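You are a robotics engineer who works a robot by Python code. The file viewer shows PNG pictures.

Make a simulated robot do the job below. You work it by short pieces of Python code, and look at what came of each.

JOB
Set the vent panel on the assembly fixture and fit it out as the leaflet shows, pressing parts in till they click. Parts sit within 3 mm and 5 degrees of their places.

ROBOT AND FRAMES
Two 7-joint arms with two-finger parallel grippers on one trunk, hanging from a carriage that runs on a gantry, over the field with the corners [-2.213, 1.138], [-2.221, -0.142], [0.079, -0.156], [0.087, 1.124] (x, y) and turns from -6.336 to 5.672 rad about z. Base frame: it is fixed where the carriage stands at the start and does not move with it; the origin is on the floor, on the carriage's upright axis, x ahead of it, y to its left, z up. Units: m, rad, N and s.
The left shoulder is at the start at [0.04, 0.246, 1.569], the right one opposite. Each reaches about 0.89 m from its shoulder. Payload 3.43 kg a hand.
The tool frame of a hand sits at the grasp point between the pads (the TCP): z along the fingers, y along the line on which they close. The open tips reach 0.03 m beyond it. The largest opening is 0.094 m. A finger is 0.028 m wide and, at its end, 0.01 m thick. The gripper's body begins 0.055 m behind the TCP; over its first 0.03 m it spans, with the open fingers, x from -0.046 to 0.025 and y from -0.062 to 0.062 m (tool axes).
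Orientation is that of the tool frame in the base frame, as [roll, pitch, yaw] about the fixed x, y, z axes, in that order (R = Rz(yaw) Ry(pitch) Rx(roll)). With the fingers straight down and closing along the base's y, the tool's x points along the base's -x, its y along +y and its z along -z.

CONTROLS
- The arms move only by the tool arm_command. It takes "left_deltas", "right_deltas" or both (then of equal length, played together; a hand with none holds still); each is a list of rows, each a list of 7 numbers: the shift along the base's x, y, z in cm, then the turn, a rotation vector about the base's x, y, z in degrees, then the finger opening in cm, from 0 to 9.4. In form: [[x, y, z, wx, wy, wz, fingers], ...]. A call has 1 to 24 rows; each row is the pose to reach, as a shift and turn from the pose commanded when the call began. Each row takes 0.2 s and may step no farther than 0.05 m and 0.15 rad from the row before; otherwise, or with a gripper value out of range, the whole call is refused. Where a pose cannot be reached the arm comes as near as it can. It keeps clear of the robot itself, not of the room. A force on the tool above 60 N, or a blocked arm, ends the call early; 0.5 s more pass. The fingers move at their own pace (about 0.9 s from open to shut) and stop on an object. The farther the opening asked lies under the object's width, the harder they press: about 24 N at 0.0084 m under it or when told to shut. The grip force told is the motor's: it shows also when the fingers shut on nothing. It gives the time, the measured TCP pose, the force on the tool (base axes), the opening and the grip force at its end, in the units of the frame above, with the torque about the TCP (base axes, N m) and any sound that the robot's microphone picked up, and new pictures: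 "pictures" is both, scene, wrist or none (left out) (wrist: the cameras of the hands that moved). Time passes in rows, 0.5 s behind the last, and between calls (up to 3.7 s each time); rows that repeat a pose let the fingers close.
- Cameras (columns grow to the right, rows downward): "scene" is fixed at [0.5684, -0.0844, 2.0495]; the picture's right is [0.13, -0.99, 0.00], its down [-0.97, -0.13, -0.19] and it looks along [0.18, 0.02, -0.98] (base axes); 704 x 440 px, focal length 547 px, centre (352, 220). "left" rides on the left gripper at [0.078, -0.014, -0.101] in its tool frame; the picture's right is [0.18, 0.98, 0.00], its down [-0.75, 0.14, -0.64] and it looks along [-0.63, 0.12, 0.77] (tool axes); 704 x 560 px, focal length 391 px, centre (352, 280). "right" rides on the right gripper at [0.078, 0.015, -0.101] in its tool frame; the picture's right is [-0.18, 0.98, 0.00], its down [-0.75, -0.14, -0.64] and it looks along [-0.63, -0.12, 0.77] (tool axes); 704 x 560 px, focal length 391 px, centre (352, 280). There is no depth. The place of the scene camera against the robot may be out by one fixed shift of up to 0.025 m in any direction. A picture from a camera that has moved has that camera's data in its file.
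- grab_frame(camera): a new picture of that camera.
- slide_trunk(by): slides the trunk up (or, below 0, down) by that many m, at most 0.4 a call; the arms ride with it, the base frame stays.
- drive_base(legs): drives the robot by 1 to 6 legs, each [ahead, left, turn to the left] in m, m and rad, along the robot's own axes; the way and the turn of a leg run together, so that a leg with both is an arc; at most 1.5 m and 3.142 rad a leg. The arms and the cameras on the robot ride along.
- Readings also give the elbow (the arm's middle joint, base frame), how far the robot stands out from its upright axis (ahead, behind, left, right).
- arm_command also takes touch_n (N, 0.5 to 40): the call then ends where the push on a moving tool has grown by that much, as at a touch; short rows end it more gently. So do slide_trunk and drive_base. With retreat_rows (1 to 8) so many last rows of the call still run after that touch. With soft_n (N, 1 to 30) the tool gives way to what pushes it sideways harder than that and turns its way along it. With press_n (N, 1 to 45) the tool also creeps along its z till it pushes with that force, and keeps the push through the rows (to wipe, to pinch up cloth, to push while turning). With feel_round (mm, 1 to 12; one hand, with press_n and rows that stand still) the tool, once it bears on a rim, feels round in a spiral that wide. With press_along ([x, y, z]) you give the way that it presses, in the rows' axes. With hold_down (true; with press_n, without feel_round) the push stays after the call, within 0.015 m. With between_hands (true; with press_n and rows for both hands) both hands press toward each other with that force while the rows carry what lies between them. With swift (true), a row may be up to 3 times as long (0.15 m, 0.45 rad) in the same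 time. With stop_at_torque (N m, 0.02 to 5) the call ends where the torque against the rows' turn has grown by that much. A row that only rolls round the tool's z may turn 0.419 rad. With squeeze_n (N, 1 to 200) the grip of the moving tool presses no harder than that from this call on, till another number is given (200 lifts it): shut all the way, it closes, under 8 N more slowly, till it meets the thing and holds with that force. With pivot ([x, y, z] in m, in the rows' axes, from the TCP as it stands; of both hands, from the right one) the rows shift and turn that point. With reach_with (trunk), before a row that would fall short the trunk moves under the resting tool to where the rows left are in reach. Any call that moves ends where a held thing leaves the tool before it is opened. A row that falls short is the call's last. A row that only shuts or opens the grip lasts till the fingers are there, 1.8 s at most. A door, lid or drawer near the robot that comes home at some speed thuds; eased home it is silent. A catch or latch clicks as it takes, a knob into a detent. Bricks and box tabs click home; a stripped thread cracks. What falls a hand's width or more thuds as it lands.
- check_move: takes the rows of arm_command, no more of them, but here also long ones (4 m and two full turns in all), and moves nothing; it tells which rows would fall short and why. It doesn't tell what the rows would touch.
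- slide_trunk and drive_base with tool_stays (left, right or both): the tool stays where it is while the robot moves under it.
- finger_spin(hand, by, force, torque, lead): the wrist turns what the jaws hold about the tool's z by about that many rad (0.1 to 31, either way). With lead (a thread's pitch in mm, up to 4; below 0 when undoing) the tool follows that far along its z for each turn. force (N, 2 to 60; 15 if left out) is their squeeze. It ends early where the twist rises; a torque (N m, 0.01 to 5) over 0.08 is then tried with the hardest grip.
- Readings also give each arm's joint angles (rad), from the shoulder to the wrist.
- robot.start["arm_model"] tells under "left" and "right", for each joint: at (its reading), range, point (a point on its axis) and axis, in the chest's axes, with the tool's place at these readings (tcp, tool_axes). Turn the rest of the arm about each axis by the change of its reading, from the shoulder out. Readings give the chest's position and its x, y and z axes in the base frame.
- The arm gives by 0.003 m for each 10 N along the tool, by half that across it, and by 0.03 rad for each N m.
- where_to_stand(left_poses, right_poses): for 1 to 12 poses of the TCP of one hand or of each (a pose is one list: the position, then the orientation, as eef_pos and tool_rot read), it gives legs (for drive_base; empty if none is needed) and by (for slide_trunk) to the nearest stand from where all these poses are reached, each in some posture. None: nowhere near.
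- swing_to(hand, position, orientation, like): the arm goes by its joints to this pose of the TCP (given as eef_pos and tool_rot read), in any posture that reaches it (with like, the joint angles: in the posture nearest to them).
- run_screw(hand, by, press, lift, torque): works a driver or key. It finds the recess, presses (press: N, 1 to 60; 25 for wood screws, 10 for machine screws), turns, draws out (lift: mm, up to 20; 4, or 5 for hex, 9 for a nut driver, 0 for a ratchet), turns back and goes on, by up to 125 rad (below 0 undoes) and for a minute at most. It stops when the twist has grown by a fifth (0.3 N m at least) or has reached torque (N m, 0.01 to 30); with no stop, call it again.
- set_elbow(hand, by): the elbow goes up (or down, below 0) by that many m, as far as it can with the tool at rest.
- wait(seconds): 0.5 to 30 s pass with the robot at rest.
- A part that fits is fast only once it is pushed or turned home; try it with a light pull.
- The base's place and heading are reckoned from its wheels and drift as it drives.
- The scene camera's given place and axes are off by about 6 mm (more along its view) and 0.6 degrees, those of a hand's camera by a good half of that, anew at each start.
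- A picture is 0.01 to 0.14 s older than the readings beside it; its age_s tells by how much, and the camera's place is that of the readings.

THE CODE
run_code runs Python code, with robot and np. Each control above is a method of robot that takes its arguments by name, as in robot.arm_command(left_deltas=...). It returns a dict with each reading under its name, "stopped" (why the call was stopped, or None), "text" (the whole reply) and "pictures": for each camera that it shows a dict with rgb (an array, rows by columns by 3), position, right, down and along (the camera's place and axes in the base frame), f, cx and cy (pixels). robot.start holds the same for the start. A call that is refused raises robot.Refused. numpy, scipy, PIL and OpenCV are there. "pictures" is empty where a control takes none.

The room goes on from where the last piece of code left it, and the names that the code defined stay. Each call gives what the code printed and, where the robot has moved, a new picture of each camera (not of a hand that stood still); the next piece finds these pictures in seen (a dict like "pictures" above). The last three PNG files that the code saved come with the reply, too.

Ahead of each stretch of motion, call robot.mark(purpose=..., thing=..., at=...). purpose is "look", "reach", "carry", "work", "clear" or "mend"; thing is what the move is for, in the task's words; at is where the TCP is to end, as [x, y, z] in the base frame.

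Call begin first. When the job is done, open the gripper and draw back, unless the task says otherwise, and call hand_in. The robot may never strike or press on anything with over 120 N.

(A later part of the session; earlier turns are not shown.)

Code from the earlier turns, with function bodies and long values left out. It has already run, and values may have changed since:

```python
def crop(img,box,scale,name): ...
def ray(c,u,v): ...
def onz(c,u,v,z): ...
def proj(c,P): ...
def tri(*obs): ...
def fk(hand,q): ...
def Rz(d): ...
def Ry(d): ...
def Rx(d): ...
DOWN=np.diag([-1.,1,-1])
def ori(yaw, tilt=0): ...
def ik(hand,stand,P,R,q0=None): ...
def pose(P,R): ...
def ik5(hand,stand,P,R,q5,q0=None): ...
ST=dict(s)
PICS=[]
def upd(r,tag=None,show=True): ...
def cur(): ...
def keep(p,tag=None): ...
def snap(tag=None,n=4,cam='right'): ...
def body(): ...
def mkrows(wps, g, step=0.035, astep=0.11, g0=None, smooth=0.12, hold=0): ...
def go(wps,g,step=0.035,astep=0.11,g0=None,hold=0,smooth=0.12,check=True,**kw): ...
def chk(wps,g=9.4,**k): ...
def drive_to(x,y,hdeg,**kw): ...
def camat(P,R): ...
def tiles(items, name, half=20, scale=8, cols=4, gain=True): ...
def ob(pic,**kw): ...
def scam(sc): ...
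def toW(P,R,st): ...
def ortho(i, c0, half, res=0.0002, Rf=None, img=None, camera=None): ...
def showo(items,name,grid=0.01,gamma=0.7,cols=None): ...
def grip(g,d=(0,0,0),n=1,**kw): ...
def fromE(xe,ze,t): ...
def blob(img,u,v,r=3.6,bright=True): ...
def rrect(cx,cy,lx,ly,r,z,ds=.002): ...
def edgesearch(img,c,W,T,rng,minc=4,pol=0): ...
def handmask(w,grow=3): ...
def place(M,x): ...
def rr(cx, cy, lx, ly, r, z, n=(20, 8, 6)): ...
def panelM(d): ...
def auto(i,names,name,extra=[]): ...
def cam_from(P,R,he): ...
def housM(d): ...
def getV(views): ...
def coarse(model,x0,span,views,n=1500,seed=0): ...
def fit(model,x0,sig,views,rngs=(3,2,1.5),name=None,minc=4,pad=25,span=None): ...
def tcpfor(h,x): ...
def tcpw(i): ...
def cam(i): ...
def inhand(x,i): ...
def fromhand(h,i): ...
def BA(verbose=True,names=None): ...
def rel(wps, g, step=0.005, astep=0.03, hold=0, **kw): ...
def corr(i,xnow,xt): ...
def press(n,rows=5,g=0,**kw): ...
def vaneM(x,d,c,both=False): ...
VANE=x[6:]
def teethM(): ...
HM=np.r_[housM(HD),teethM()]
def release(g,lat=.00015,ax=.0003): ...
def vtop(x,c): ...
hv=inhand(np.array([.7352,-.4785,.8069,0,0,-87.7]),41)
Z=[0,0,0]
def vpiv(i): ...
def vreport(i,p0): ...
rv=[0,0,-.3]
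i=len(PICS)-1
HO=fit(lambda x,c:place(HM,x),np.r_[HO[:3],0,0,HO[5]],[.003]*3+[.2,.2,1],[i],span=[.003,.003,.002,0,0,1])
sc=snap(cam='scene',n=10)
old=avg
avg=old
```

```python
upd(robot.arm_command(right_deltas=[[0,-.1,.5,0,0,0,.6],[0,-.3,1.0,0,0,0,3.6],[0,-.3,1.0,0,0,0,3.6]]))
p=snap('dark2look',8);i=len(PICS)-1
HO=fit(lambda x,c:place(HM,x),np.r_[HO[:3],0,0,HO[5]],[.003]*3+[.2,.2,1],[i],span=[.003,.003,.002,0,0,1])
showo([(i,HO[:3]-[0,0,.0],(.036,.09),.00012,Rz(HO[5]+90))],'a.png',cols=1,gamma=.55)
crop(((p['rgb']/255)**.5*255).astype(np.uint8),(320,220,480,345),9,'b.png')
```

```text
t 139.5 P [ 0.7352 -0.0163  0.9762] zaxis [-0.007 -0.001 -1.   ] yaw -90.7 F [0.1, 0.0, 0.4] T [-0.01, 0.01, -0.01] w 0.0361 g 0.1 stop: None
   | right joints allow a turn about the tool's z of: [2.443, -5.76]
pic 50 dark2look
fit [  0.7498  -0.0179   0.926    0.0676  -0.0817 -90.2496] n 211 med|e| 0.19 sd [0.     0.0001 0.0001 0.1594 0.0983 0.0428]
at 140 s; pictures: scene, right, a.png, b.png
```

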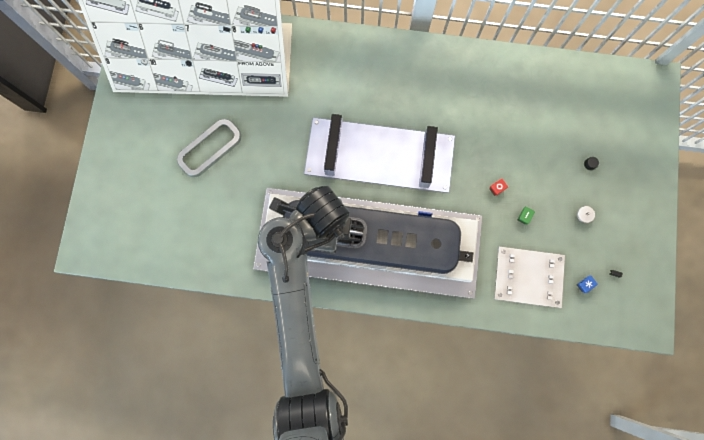

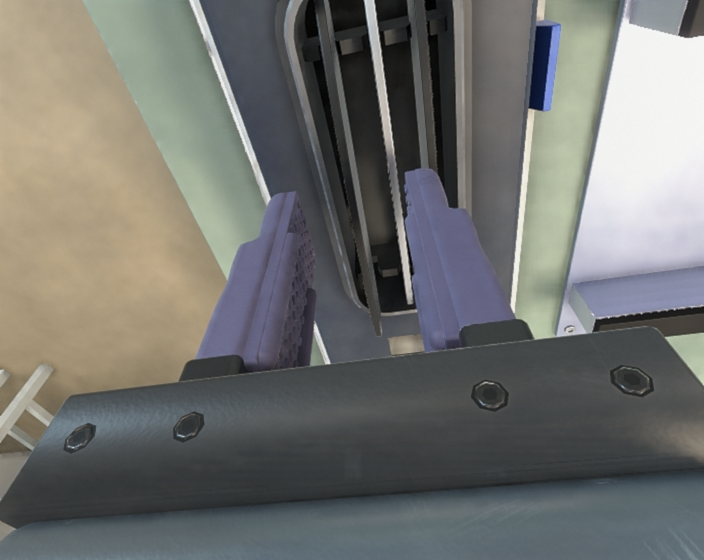

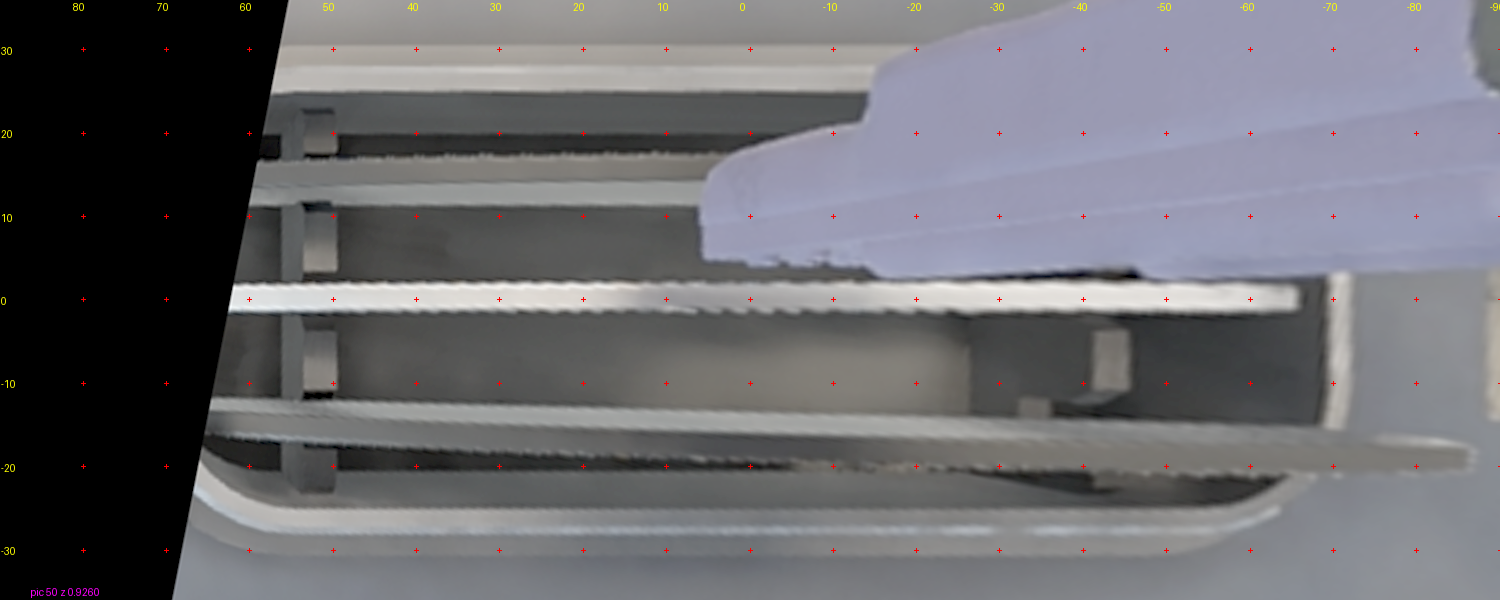

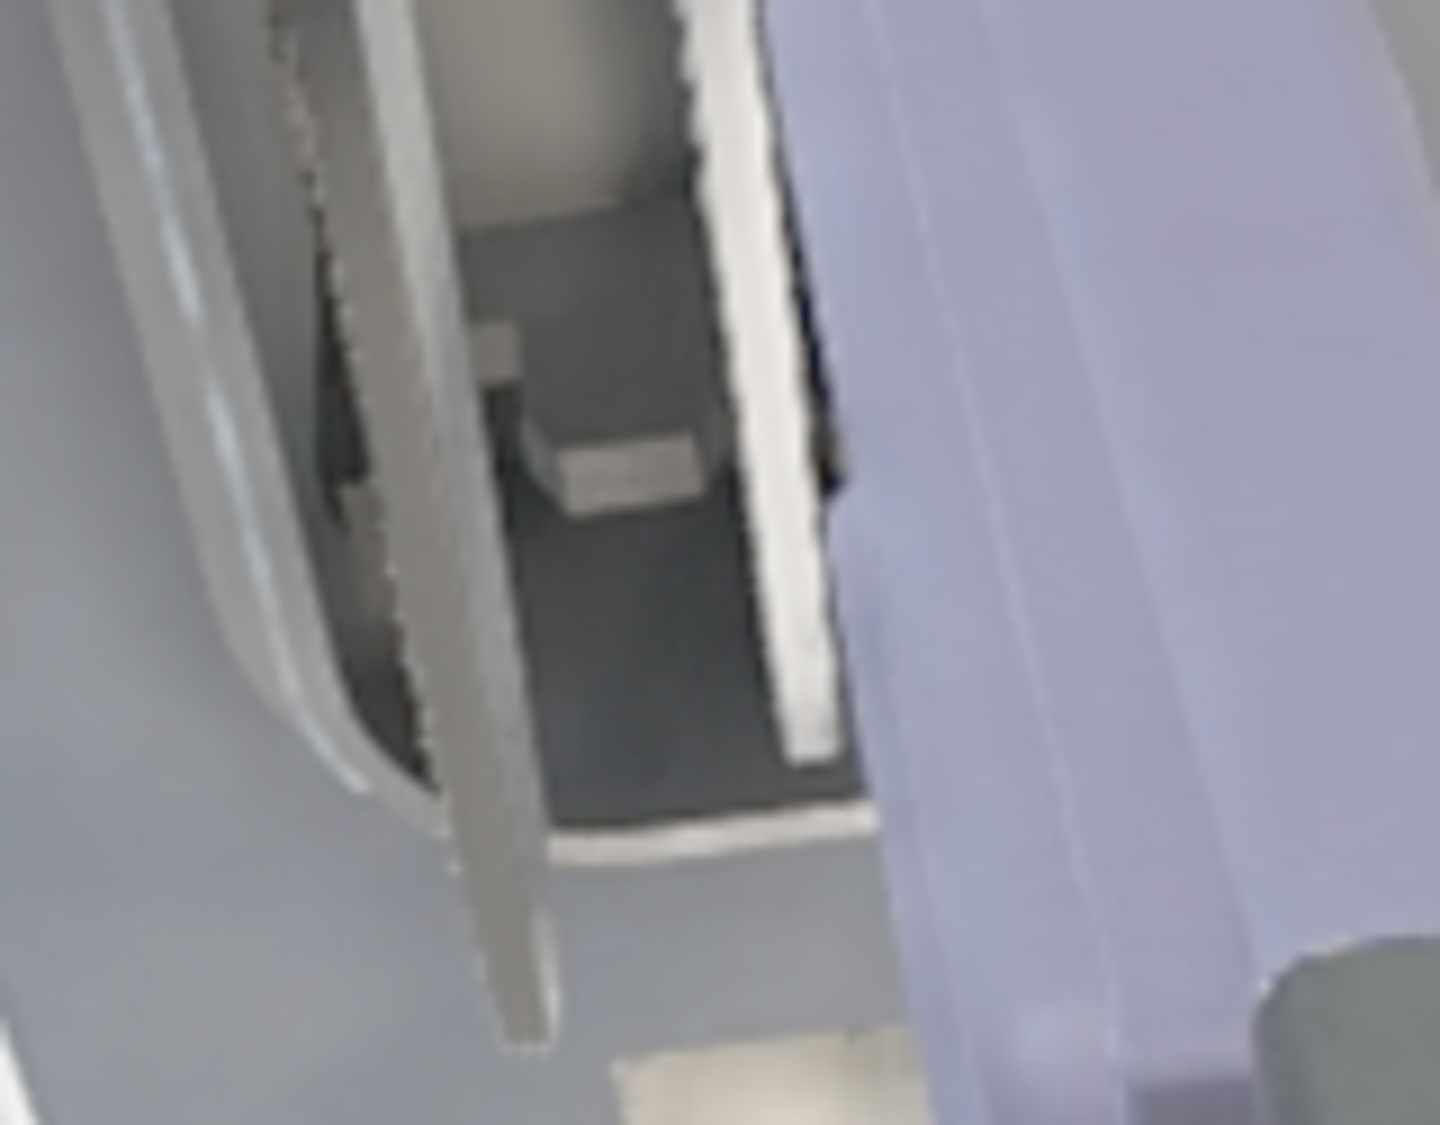

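```python
v=fit(lambda x,c:vaneM(x,VANE,c,True),np.r_[HO[:3]+[-.0158,-.0015,-.0105],0,-9.1,HO[5]-.7],[.001,.0007,.001,1,.7,.5],[50],rngs=(3,2,1.5),name='a.png',minc=3)
L=VANE[0]/2
def vcorn(y,ho):
    C=place(np.array([[-L,0,0,0,0,0],[-L,0,VANE[2],0,0,0],[L,0,0,0,0,0],[L,0,VANE[2],0,0,0]]),y)[:,:3]-ho[:3]
    print('corners near bot/top, far bot/top (mm)\n',(C@Rz(ho[5]+90)*1000).round(1))
vcorn(v,HO)
sv=fit(vtop,np.r_[HO[:3]+[0,0,-.0187],0,0,HO[5]],[.001,.0005,.002,.1,.3,.5],[50],rngs=(2,1.5))
hv=(np.array([.004,0,.0532]),DOWN.copy())
Pt,Rt=tcpfor(hv,np.r_[v[:3],0,v[4:]]);print(Pt,Rt[:,2]);chk([(Pt,Rt)],1.2)
```

```text
fit [  0.734   -0.02     0.9166   0.6617  -9.4989 -91.123 ] n 126 med|e| 0.12 sd [0.0001 0.0006 0.0006 0.1382 0.6391 0.0635]
corners near bot/top, far bot/top (mm)
 [[-14.7  63.4 -20.4]
 [-14.9  66.4  -2.9]
 [-16.7 -67.7   1.6]
 [-16.9 -64.8  19.1]]
fit [  0.7501  -0.0179   0.9051  -0.0043  -0.0023 -90.2412] n 116 med|e| 0.13 sd [0.0001 0.0005 0.0015 0.0987 0.2991 0.0427]
[ 0.7341 -0.0152  0.9697] [-0.0032 -0.165  -0.9863]
3 rows: every row is in reach
at 140 s; pictures: scene, a.png
```

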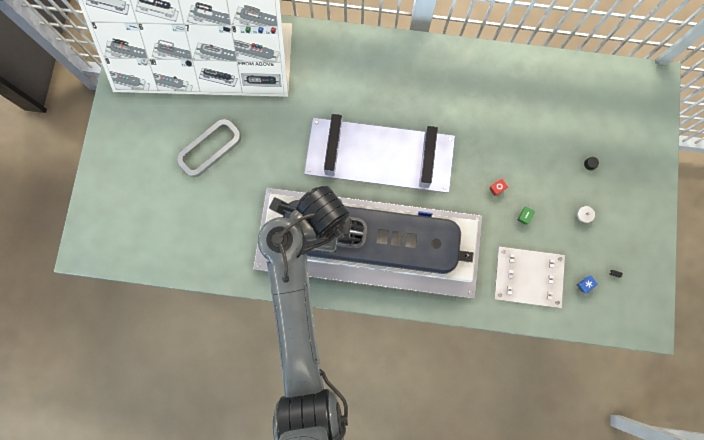

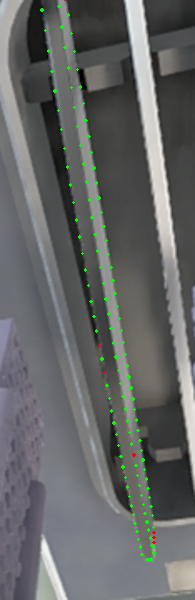

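```python
hv=(np.array([-.004,0,.053]),DOWN.copy())
Pt,Rt=tcpfor(hv,np.r_[v[:3],0,-9.2,v[5]])
robot.mark(purpose='mend',thing='dark vane',at=[float(a) for a in Pt])
vrel=v-HO
go([(Pt,Rt)],2.8,step=.005,astep=.05)
p=snap('regrip',6);i=len(PICS)-1
HO=fit(lambda x,c:place(HM,x),np.r_[HO[:3],0,0,HO[5]],[.003]*3+[.2,.2,1],[i],span=[.003,.003,.002,0,0,1])
v=fit(lambda x,c:vaneM(x,VANE,c,True),HO+vrel,[.001,.0005,.0005,1,.3,.5],[i],rngs=(3,2,1.5),minc=3);vcorn(v,HO)
print(inhand(v,i))
```

```text
t 140.9 P [ 0.7317 -0.0063  0.9686] zaxis [ 0.005 -0.16  -0.987] yaw -90.6 F [0.1, -0.1, 0.1] T [-0.01, 0.02, -0.01] w 0.0281 g 0.0 stop: None
   | right joints allow a turn about the tool's z of: [2.269, -6.109]
pic 51 regrip
fit [  0.7492  -0.0163   0.9266  -0.0063  -0.0609 -90.077 ] n 211 med|e| 0.18 sd [0.     0.0001 0.0001 0.1466 0.0853 0.0418]
fit [  0.7334  -0.0178   0.9169   0.6638  -9.5273 -90.936 ] n 130 med|e| 0.14 sd [0.     0.0002 0.0003 0.1283 0.2585 0.0437]
corners near bot/top, far bot/top (mm)
 [[-14.8  64.  -20.7]
 [-15.   67.   -3.2]
 [-16.8 -67.1   1.3]
 [-16.9 -64.2  18.8]]
(array([-0.0031,  0.0015,  0.0529]), array([[-1.    , -0.0044,  0.0053],
       [-0.0044,  1.    , -0.0042],
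       [-0.0053, -0.0043, -1.    ]]))
at 141 s; pictures: scene, right
```

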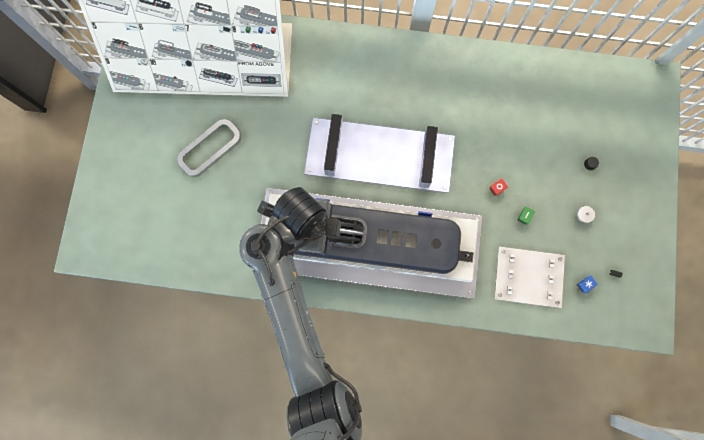

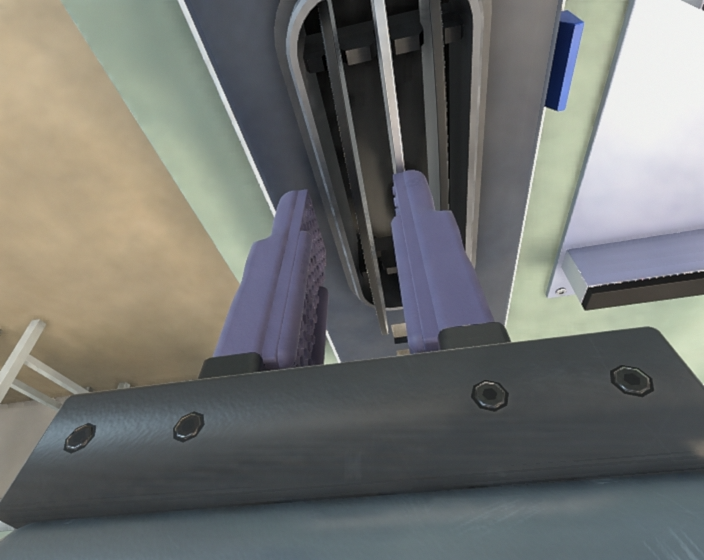

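```python
hv=inhand(v,i);hv=(np.array([hv[0][0],-.0003,hv[0][2]]),DOWN@Ry(-.3))
grip(0,d=(.0014,0,0),n=2)
p=snap('regripped',4);i=len(PICS)-1
HO=fit(lambda x,c:place(HM,x),np.r_[HO[:3],0,0,HO[5]],[.003]*3+[.2,.2,1],[i],span=[.003,.003,.002,0,0,1])
v=fromhand(hv,i);vcorn(v,HO)
d,rv=corr(i,v,np.r_[HO[:3]+[-.015,0,.003],0,0,HO[5]])
assert ST['right_grip_width']>.001
rel([(d*.1+[0,0,.001],rv*.1),(d,rv)],0,step=.003,astep=.03)
p=snap('level',6);i=len(PICS)-1
HO=fit(lambda x,c:place(HM,x),np.r_[HO[:3],0,0,HO[5]],[.003]*3+[.2,.2,1],[i],span=[.003,.003,.002,0,0,1])
v=fit(lambda x,c:vaneM(x,VANE,c,True),fromhand(hv,i),[.001,.0007,.0003,.5,.2,.5],[i],rngs=(3,2,1.5),minc=3);vcorn(v,HO)
showo([(i,HO[:3]+[0,0,.0207],(.036,.08),.00012,Rz(HO[5]+90))],'a.png',cols=1,gamma=.55)
```

```text
t 141.7 P [ 0.7336 -0.0053  0.9678] zaxis [ 0.007 -0.16  -0.987] yaw -90.8 F [0.7, 0.0, 0.3] T [-0.01, -0.05, -0.02] w 0.0018 g 24.0 stop: None
   | right joints allow a turn about the tool's z of: [2.269, -6.109]
pic 52 regripped
fit [  0.7495  -0.0165   0.9261   0.1275   0.0156 -90.1918] n 186 med|e| 0.21 sd [0.     0.0001 0.0001 0.1505 0.0975 0.0475]
corners near bot/top, far bot/top (mm)
 [[-15.   65.2 -21. ]
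 [-15.1  68.1  -3.5]
 [-16.7 -66.    1. ]
 [-16.8 -63.   18.5]]
corr [ 0.0012 -0.0084  0.0142] [9.5294 0.4574 0.6688]
t 144.0 P [ 0.7345 -0.0154  0.9834] zaxis [-0.006  0.007 -1.   ] yaw -90.2 F [0.2, -0.3, 0.3] T [0.0, 0.01, 0.02] w 0.0018 g 24.0 stop: None
   | right joints allow a turn about the tool's z of: [2.443, -5.76]
pic 53 level
fit [  0.7501  -0.0166   0.926    0.1503   0.0048 -90.2667] n 179 med|e| 0.19 sd [0.     0.0001 0.0001 0.1624 0.1237 0.0501]
fit [  0.7337  -0.0183   0.9305  -0.7688   0.0784 -90.2259] n 57 med|e| 0.26 sd [0.0001 0.0001 0.0003 0.1866 0.1938 0.1378]
corners near bot/top, far bot/top (mm)
 [[-16.5  64.7   4.6]
 [-16.3  64.7  22.3]
 [-16.4 -68.3   4.4]
 [-16.2 -68.4  22.1]]
at 144 s; pictures: scene, right, a.png
```

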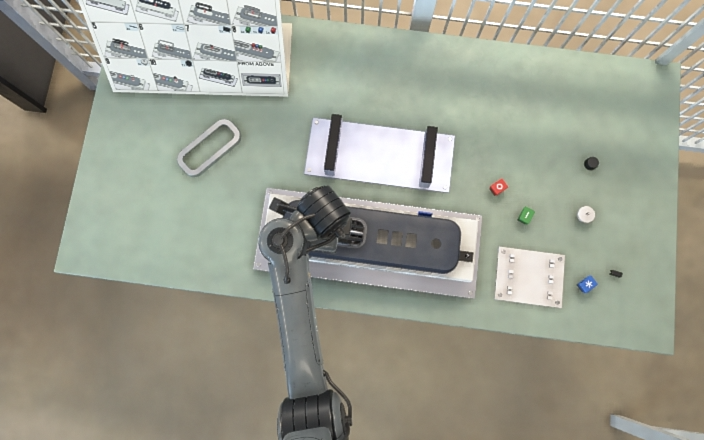

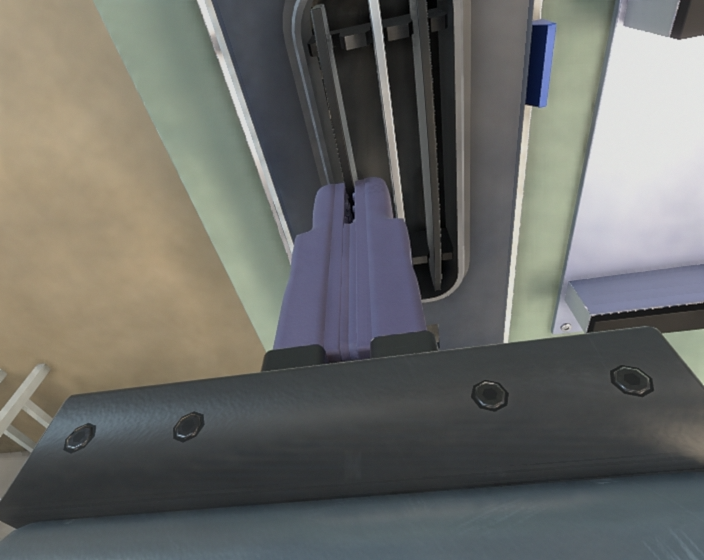

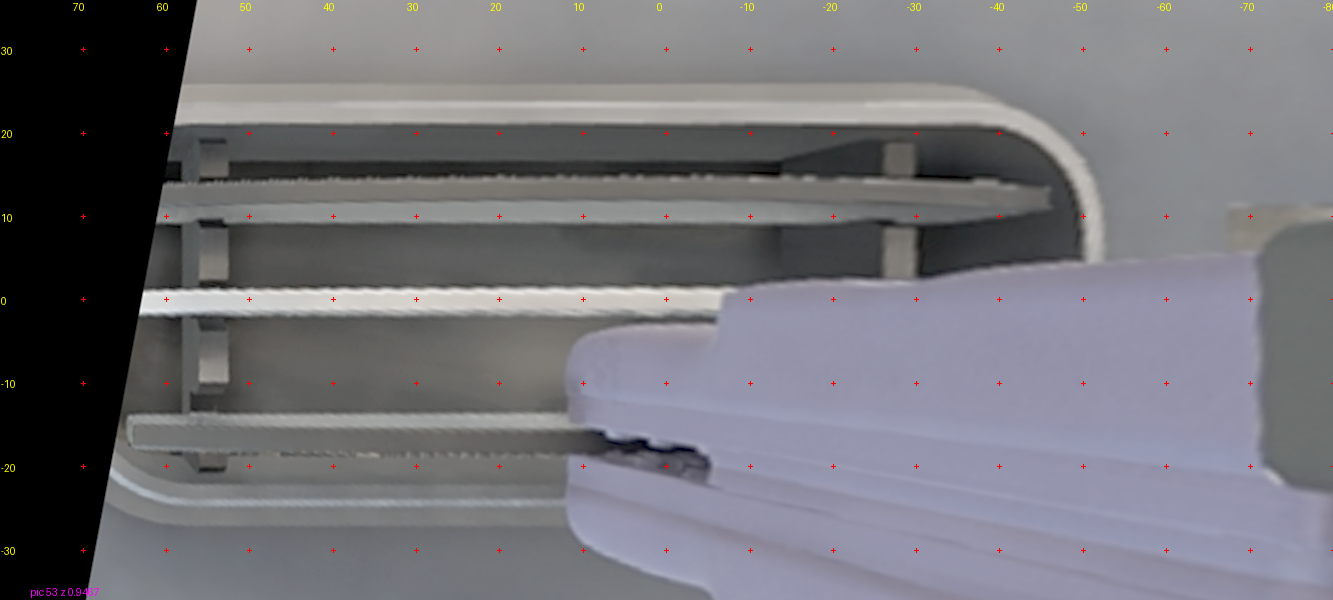

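```python
v[1]-=.0006;hv=inhand(v,i)
def vcheck(tag,zoff):
    global HO,v,i
    p=snap(tag,5);i=len(PICS)-1
    HO=fit(lambda x,c:place(HM,x),np.r_[HO[:3],0,0,HO[5]],[.003]*3+[.2,.2,1],[i],span=[.003,.003,.002,0,0,1])
    v=fromhand(hv,i);vcorn(v,HO)
    showo([(i,HO[:3]+[0,0,v[2]-HO[2]+.0177 if zoff is None else zoff],(.03,.08),.00014,Rz(HO[5]+90))],'a.png',cols=1,gamma=.55)
rel([([.0013,.0023,-.0022],[0,-.3,0])],0,step=.002)
vcheck('level2',None)
```

```text
t 144.9 P [ 0.7363 -0.0122  0.9817] zaxis [-0.007  0.006 -1.   ] yaw -90.2 F [0.2, -0.4, -0.1] T [0.0, 0.0, -0.01] w 0.0018 g 24.1 stop: None
   | right joints allow a turn about the tool's z of: [2.443, -5.76]
pic 54 level2
fit [  0.7499  -0.017    0.9275   0.116   -0.0317 -90.2462] n 186 med|e| 0.19 sd [0.     0.0001 0.0001 0.1601 0.122  0.0476]
corners near bot/top, far bot/top (mm)
 [[-14.5  67.7   1.3]
 [-14.3  67.7  19. ]
 [-14.5 -65.3   1.2]
 [-14.2 -65.3  18.9]]
at 145 s; pictures: scene, right, a.png
```

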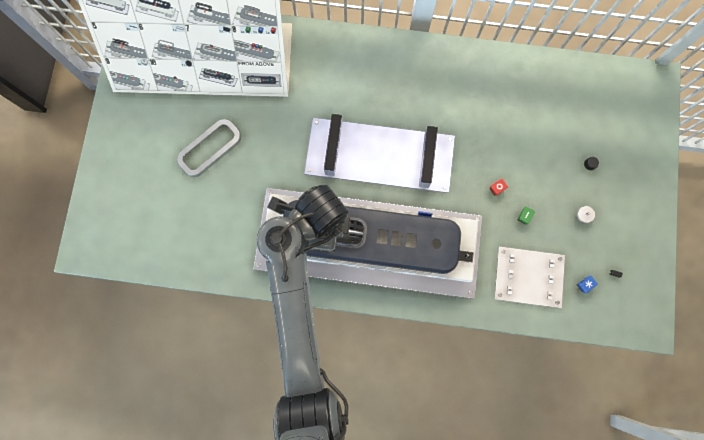

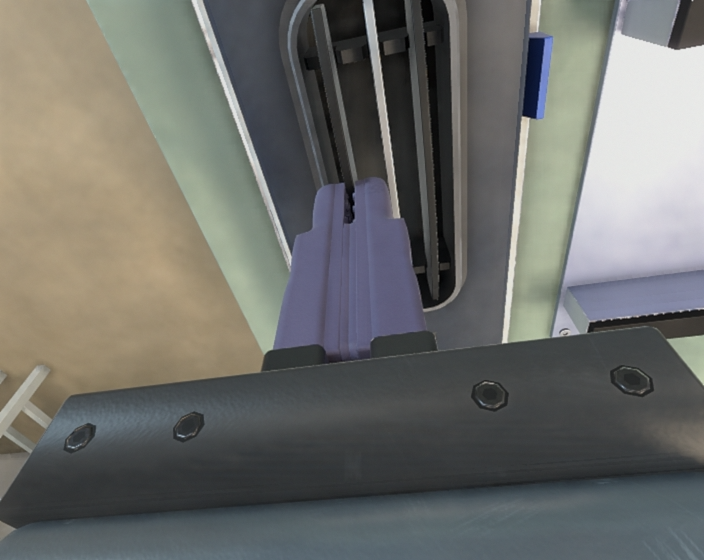

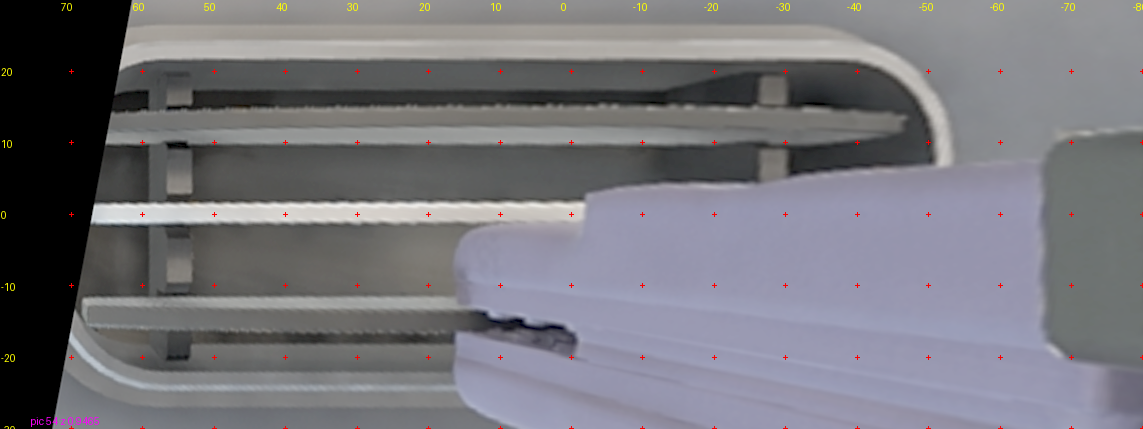

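```python
rel([([-.0005,-.0009,0],Z),([-.0006,-.0009,-.006],Z)],0,step=.0015,touch_n=3)
vcheck('in1',None)
```

```text
t 146.6 P [ 0.7351 -0.0133  0.978 ] zaxis [-0.007  0.011 -1.   ] yaw -90.0 F [-0.1, 2.2, -0.4] T [0.16, 0.0, 0.04] w 0.0018 g 23.9 stop: stopped in row 6 (right hand): the force on the tool changed by as much as was asked; the commanded pose now lies on the row's line, as far along as the tool got
   | right joints allow a turn about the tool's z of: [2.443, -5.76]
   | stopped in row 6 (right hand): the force on the tool changed by as much as was asked; the commanded pose now lies on the row's line, as far along as the tool got
pic 55 in1
fit [  0.7494  -0.0179   0.9264   0.1417   0.0401 -90.131 ] n 183 med|e| 0.20 sd [0.     0.0001 0.0001 0.1606 0.1285 0.0502]
corners near bot/top, far bot/top (mm)
 [[-15.3  67.8  -1. ]
 [-15.   67.7  16.7]
 [-15.1 -65.2  -1.7]
 [-14.9 -65.3  16. ]]
at 147 s; pictures: scene, a.png
```

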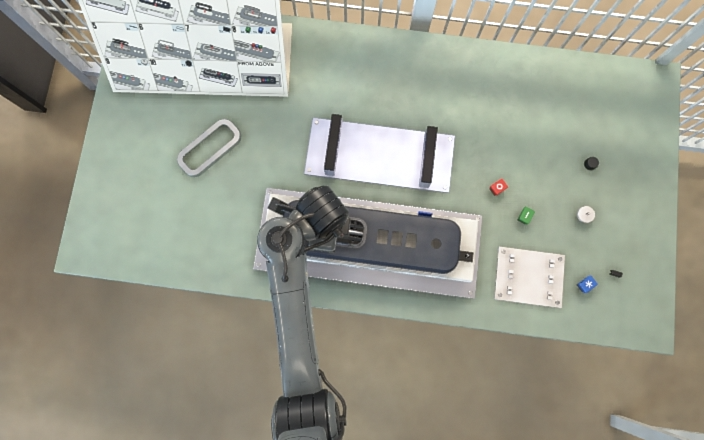

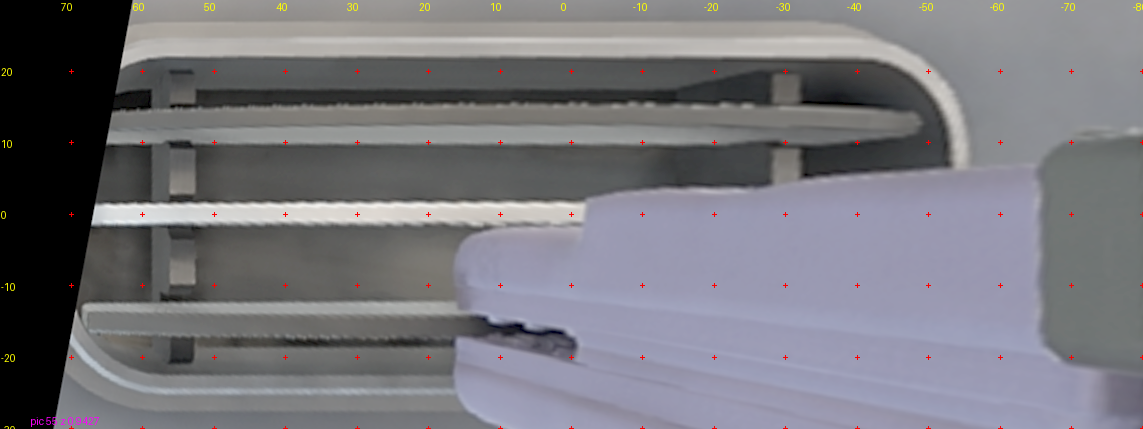

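```python
rel([([0,-.0004,.0008],Z),([.0002,-.0009,.0008],Z),([.0002,-.0009,-.005],Z)],0,step=.0015,touch_n=3)
vcheck('in2',None)
```

```text
t 148.4 P [ 0.7368 -0.0132  0.9747] zaxis [-0.009  0.015 -1.   ] yaw -90.0 F [0.6, 2.9, 0.4] T [0.11, -0.03, 0.02] w 0.0018 g 23.7 stop: stopped in row 6 (right hand): the force on the tool changed by as much as was asked; the commanded pose now lies on the row's line, as far along as the tool got
   | right joints allow a turn about the tool's z of: [2.618, -5.76]
   | stopped in row 6 (right hand): the force on the tool changed by as much as was asked; the commanded pose now lies on the row's line, as far along as the tool got
pic 56 in2
fit [  0.7493  -0.0171   0.9252   0.084   -0.0162 -90.1597] n 177 med|e| 0.20 sd [0.     0.0001 0.0001 0.1593 0.1433 0.0518]
corners near bot/top, far bot/top (mm)
 [[-13.6  67.3  -2.8]
 [-13.4  67.1  14.9]
 [-13.3 -65.7  -4.1]
 [-13.  -65.9  13.7]]
at 148 s; pictures: scene, a.png
```

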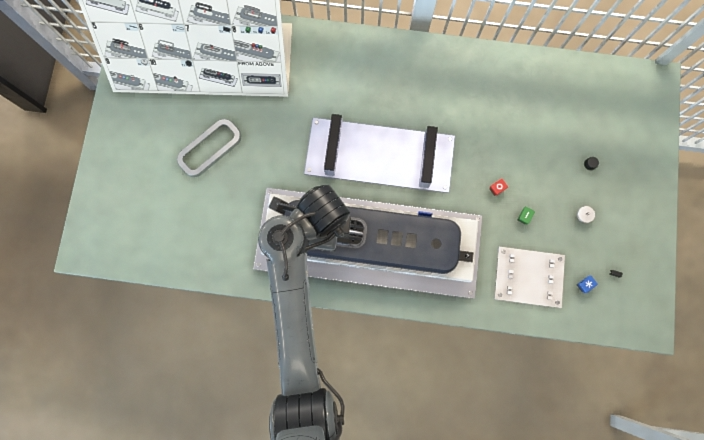

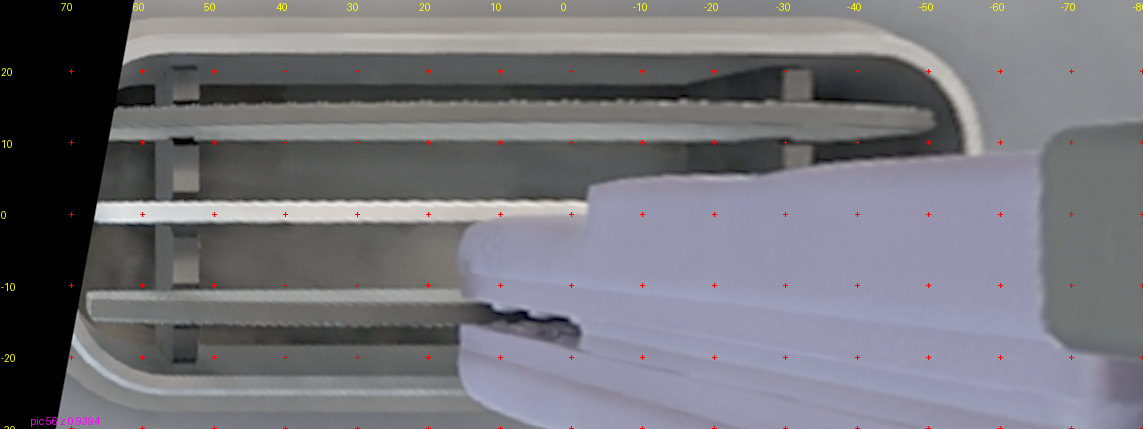

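```python
rel([([-.0013,.0007,-.0005],[-.3,0,0]),([-.0016,.0007,-.0095],[-.3,0,0])],0,step=.0018,touch_n=7)
vcheck('in3',None)
```

```text
t 150.3 P [ 0.7348 -0.0123  0.9675] zaxis [-0.002  0.005 -1.   ] yaw -90.2 F [1.1, 5.0, 2.2] T [0.11, -0.03, 0.05] w 0.0018 g 23.8 stop: None
   | right joints allow a turn about the tool's z of: [2.618, -5.934]
pic 57 in3
fit [  0.7492  -0.0172   0.9253   0.095   -0.0116 -90.2003] n 174 med|e| 0.21 sd [0.     0.0001 0.0002 0.1573 0.1486 0.0538]
corners near bot/top, far bot/top (mm)
 [[-15.   67.7 -10.8]
 [-14.8  67.7   6.9]
 [-15.1 -65.3 -10.7]
 [-14.9 -65.3   7. ]]
at 150 s; pictures: scene, right, a.png
```

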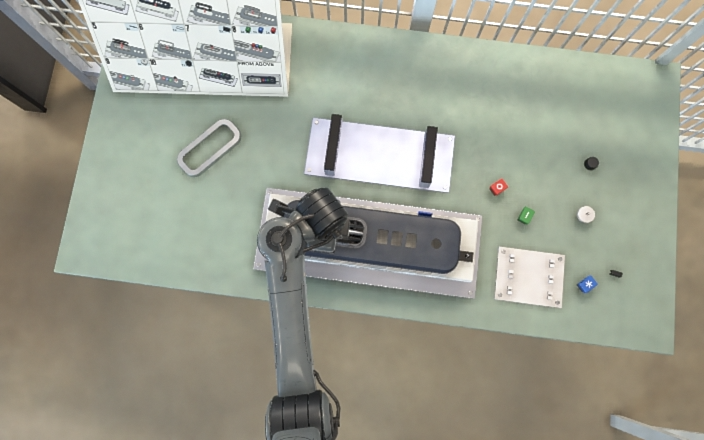

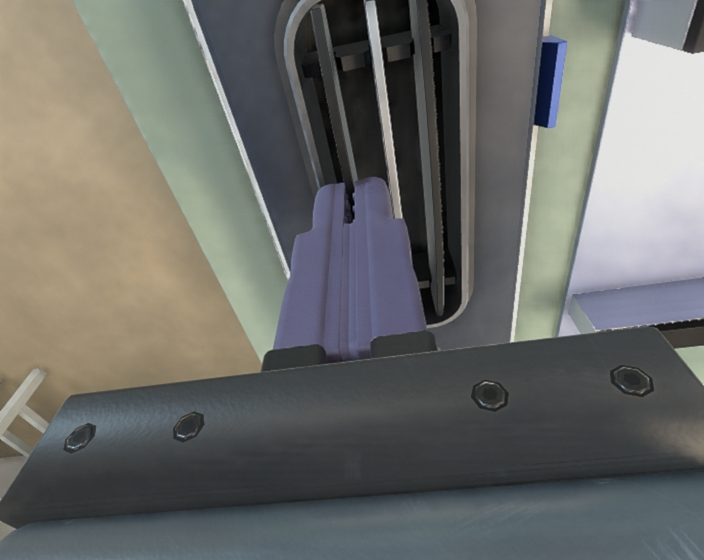

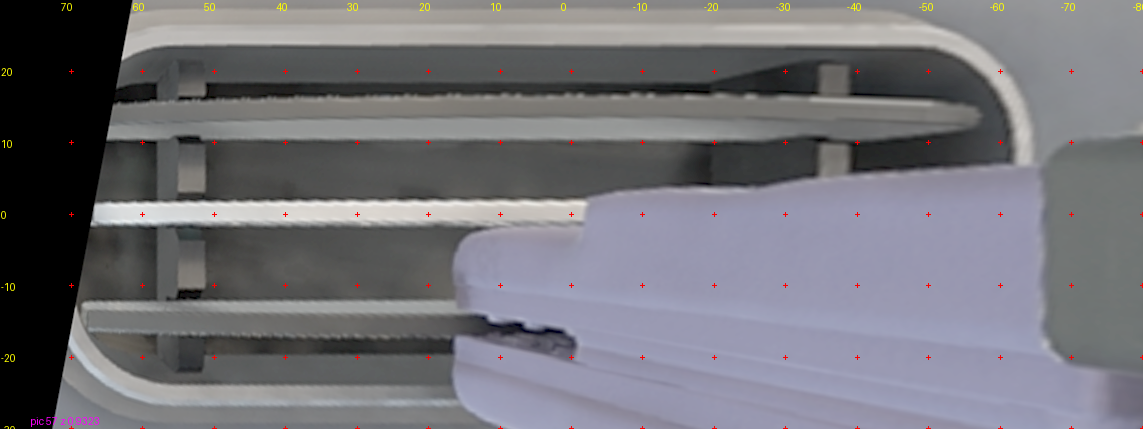

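```python
rel([([0,.001,-.0008],Z),([-.0002,.0013,-.010],Z)],0,step=.0018,touch_n=9)
vcheck('in4',None)
```

```text
t 152.4 P [ 0.7341 -0.0121  0.9595] zaxis [-0.001  0.011 -1.   ] yaw -90.3 F [0.4, 2.7, 6.6] T [0.32, 0.01, 0.07] w 0.0018 g 24.5 stop: None
   | right joints allow a turn about the tool's z of: [3.84, -6.283]
pic 58 in4
fit [  0.7486  -0.0166   0.9264   0.1406  -0.0834 -90.2389] n 170 med|e| 0.19 sd [0.     0.0001 0.0001 0.1534 0.1427 0.052 ]
corners near bot/top, far bot/top (mm)
 [[-14.9  67.7 -19.5]
 [-14.8  67.6  -1.7]
 [-15.2 -65.3 -20.2]
 [-15.  -65.4  -2.5]]
at 152 s; pictures: scene, right, a.png
```

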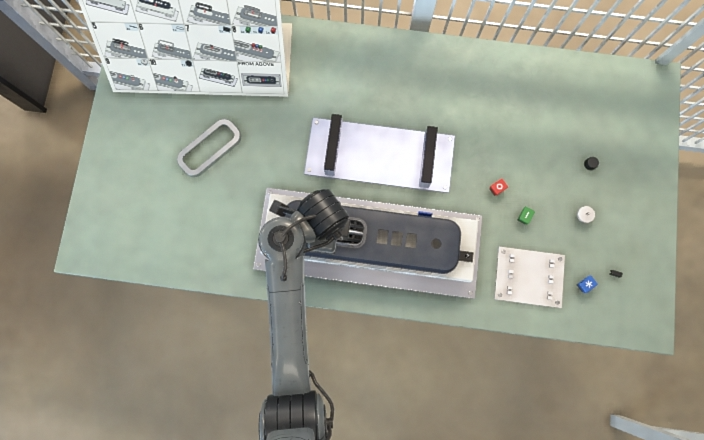

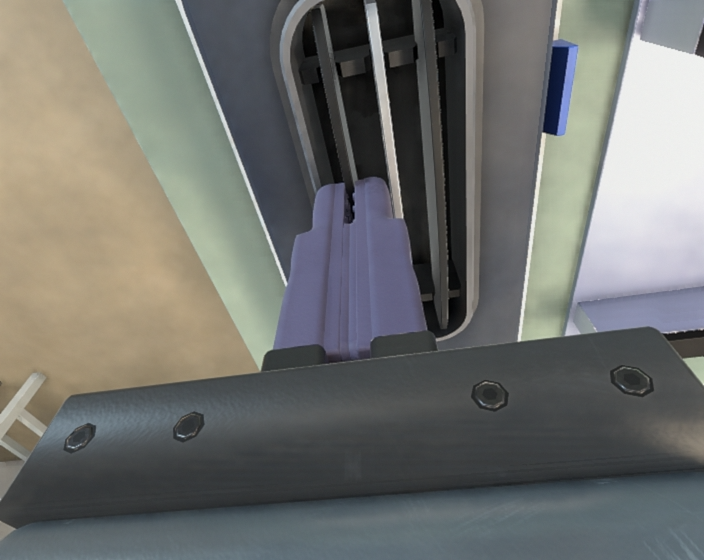

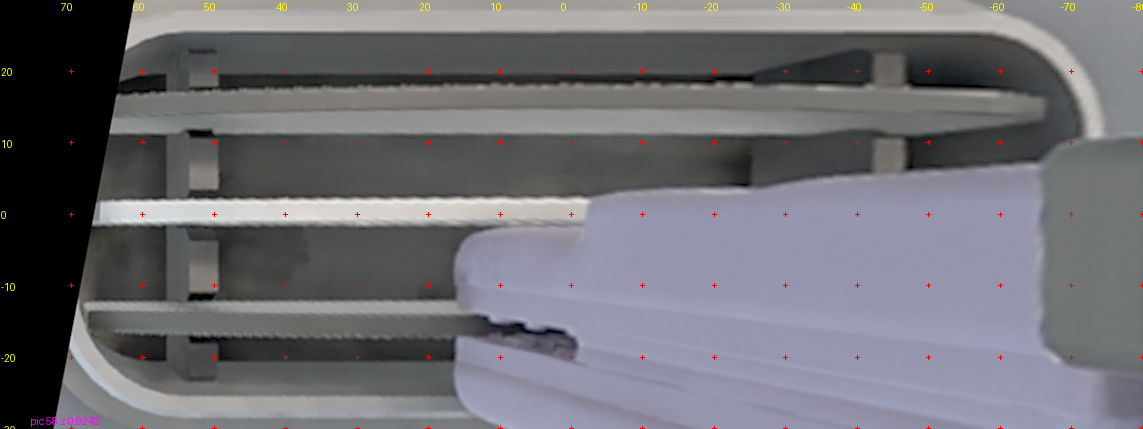

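```python
robot.mark(purpose='work',thing='dark vane',at=[.734,-.012,.959])
press(15,rows=4)
robot.mark(purpose='clear',thing='dark vane',at=[.745,0.0,.995])
release(.55)
P,R=cur()
rows=[[0,0,.5,0,0,0,.55],[0,0,1.5,0,0,0,.55],[.3,.5,2.8,0,0,0,7.5],[.6,1.2,3.5,0,0,0,7.5]]
upd(robot.arm_command(right_deltas=rows))
p=snap('vanesdone',8);i=len(PICS)-1
HO=fit(lambda x,c:place(HM,x),np.r_[HO[:3],0,0,HO[5]],[.003]*3+[.2,.2,1],[i],span=[.003,.003,.002,0,0,1])
showo([(i,HO[:3]-[0,0,.003],(.036,.08),.00012,Rz(HO[5]+90))],'a.png',cols=1,gamma=.55)
```

```text
t 153.4 P [ 0.7369 -0.0136  0.9594] zaxis [-0.002  0.01  -1.   ] yaw -90.4 F [-2.6, 2.3, 15.5] T [0.27, 0.12, 0.0] w 0.0018 g 23.6 stop: None
   | right_mean force: [-1.71, 1.77, 12.95]
   | right joints allow a turn about the tool's z of: [3.84, -6.283]
t 154.2 P [ 0.7359 -0.0143  0.9576] zaxis [ 0.001  0.006 -1.   ] yaw -90.4 F [0.1, 0.3, 0.5] T [0.0, 0.03, 0.03] w 0.0058 g 0.1 stop: None
   | right joints allow a turn about the tool's z of: [3.84, -6.283]
t 155.7 P [ 0.7395 -0.0011  0.9919] zaxis [-0.005  0.005 -1.   ] yaw -90.2 F [0.0, 0.3, -0.1] T [0.0, 0.01, 0.0] w 0.0752 g 0.0 stop: None
   | right joints allow a turn about the tool's z of: [2.443, -5.76]
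pic 59 vanesdone
fit [  0.7495  -0.0172   0.9255   0.0218  -0.0002 -90.1803] n 343 med|e| 0.16 sd [0.     0.     0.0001 0.1412 0.0884 0.0355]
at 156 s; pictures: scene, right, a.png
```

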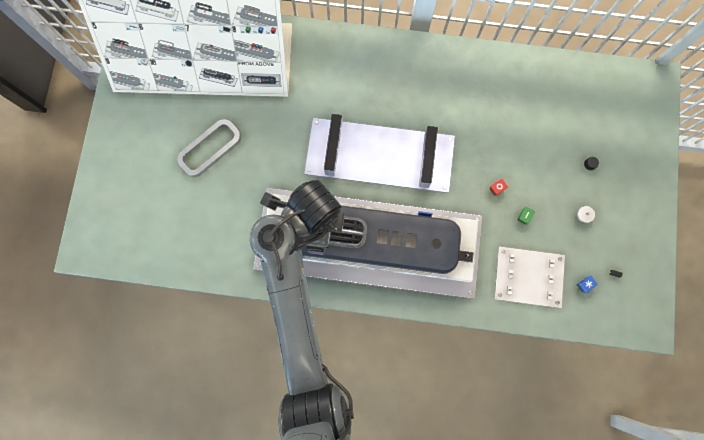

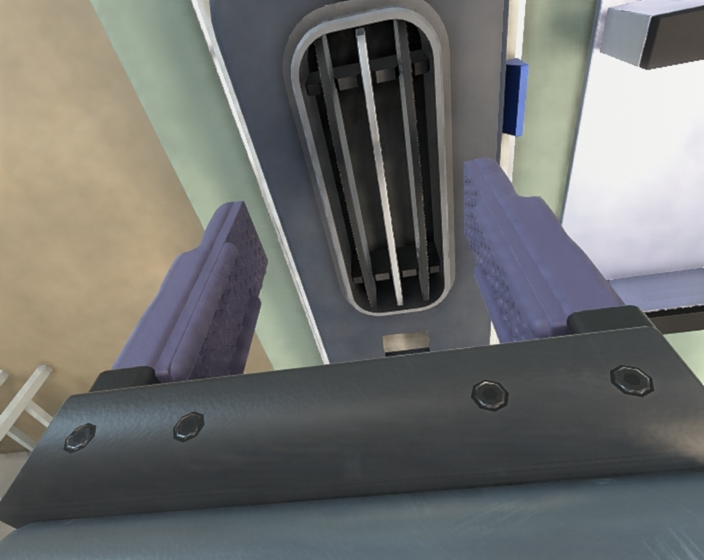

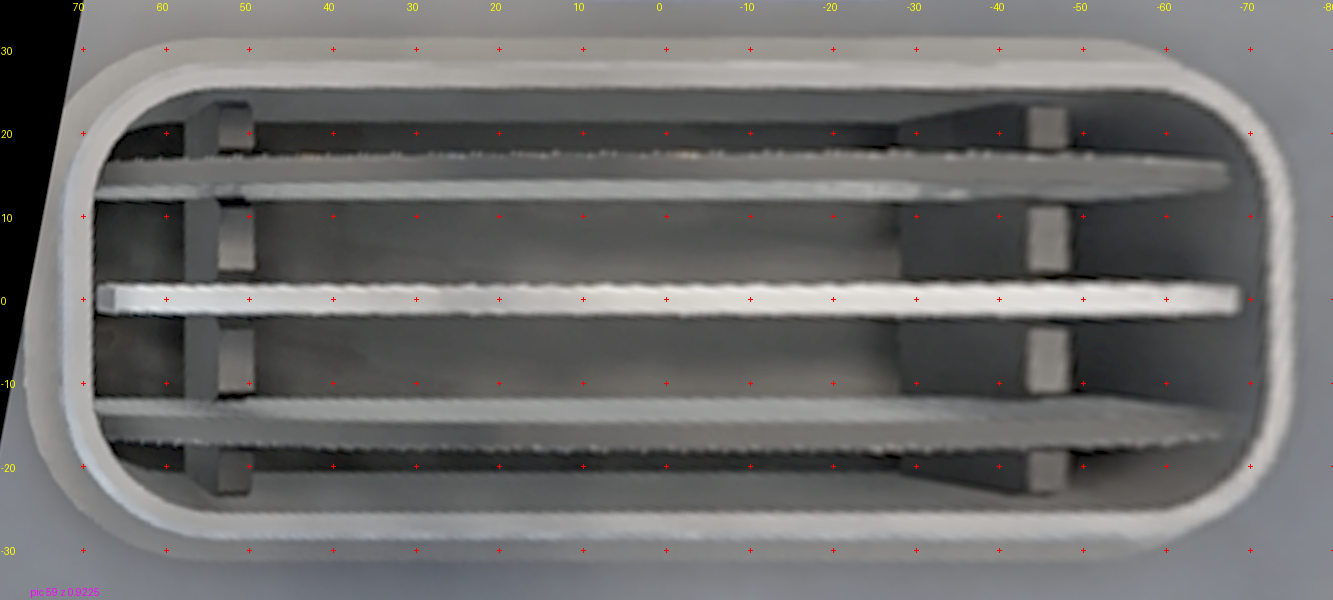

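```python
sc=snap(cam='scene',n=6);avg=sc['rgb']
Rb=Rz(50)
showo([(0,(.925,.297,.811),(.05,.1),.0003,Rb),('S',(.925,.297,.811),(.05,.1),.0003,Rb),(2,(.925,.297,.811),(.05,.1),.0003,Rb)],'a.png',cols=2,gamma=1)
crop(PICS[0]['rgb'],(0,160,190,260),7,'b.png')
```

```text
at 156 s; pictures: a.png, b.png
```

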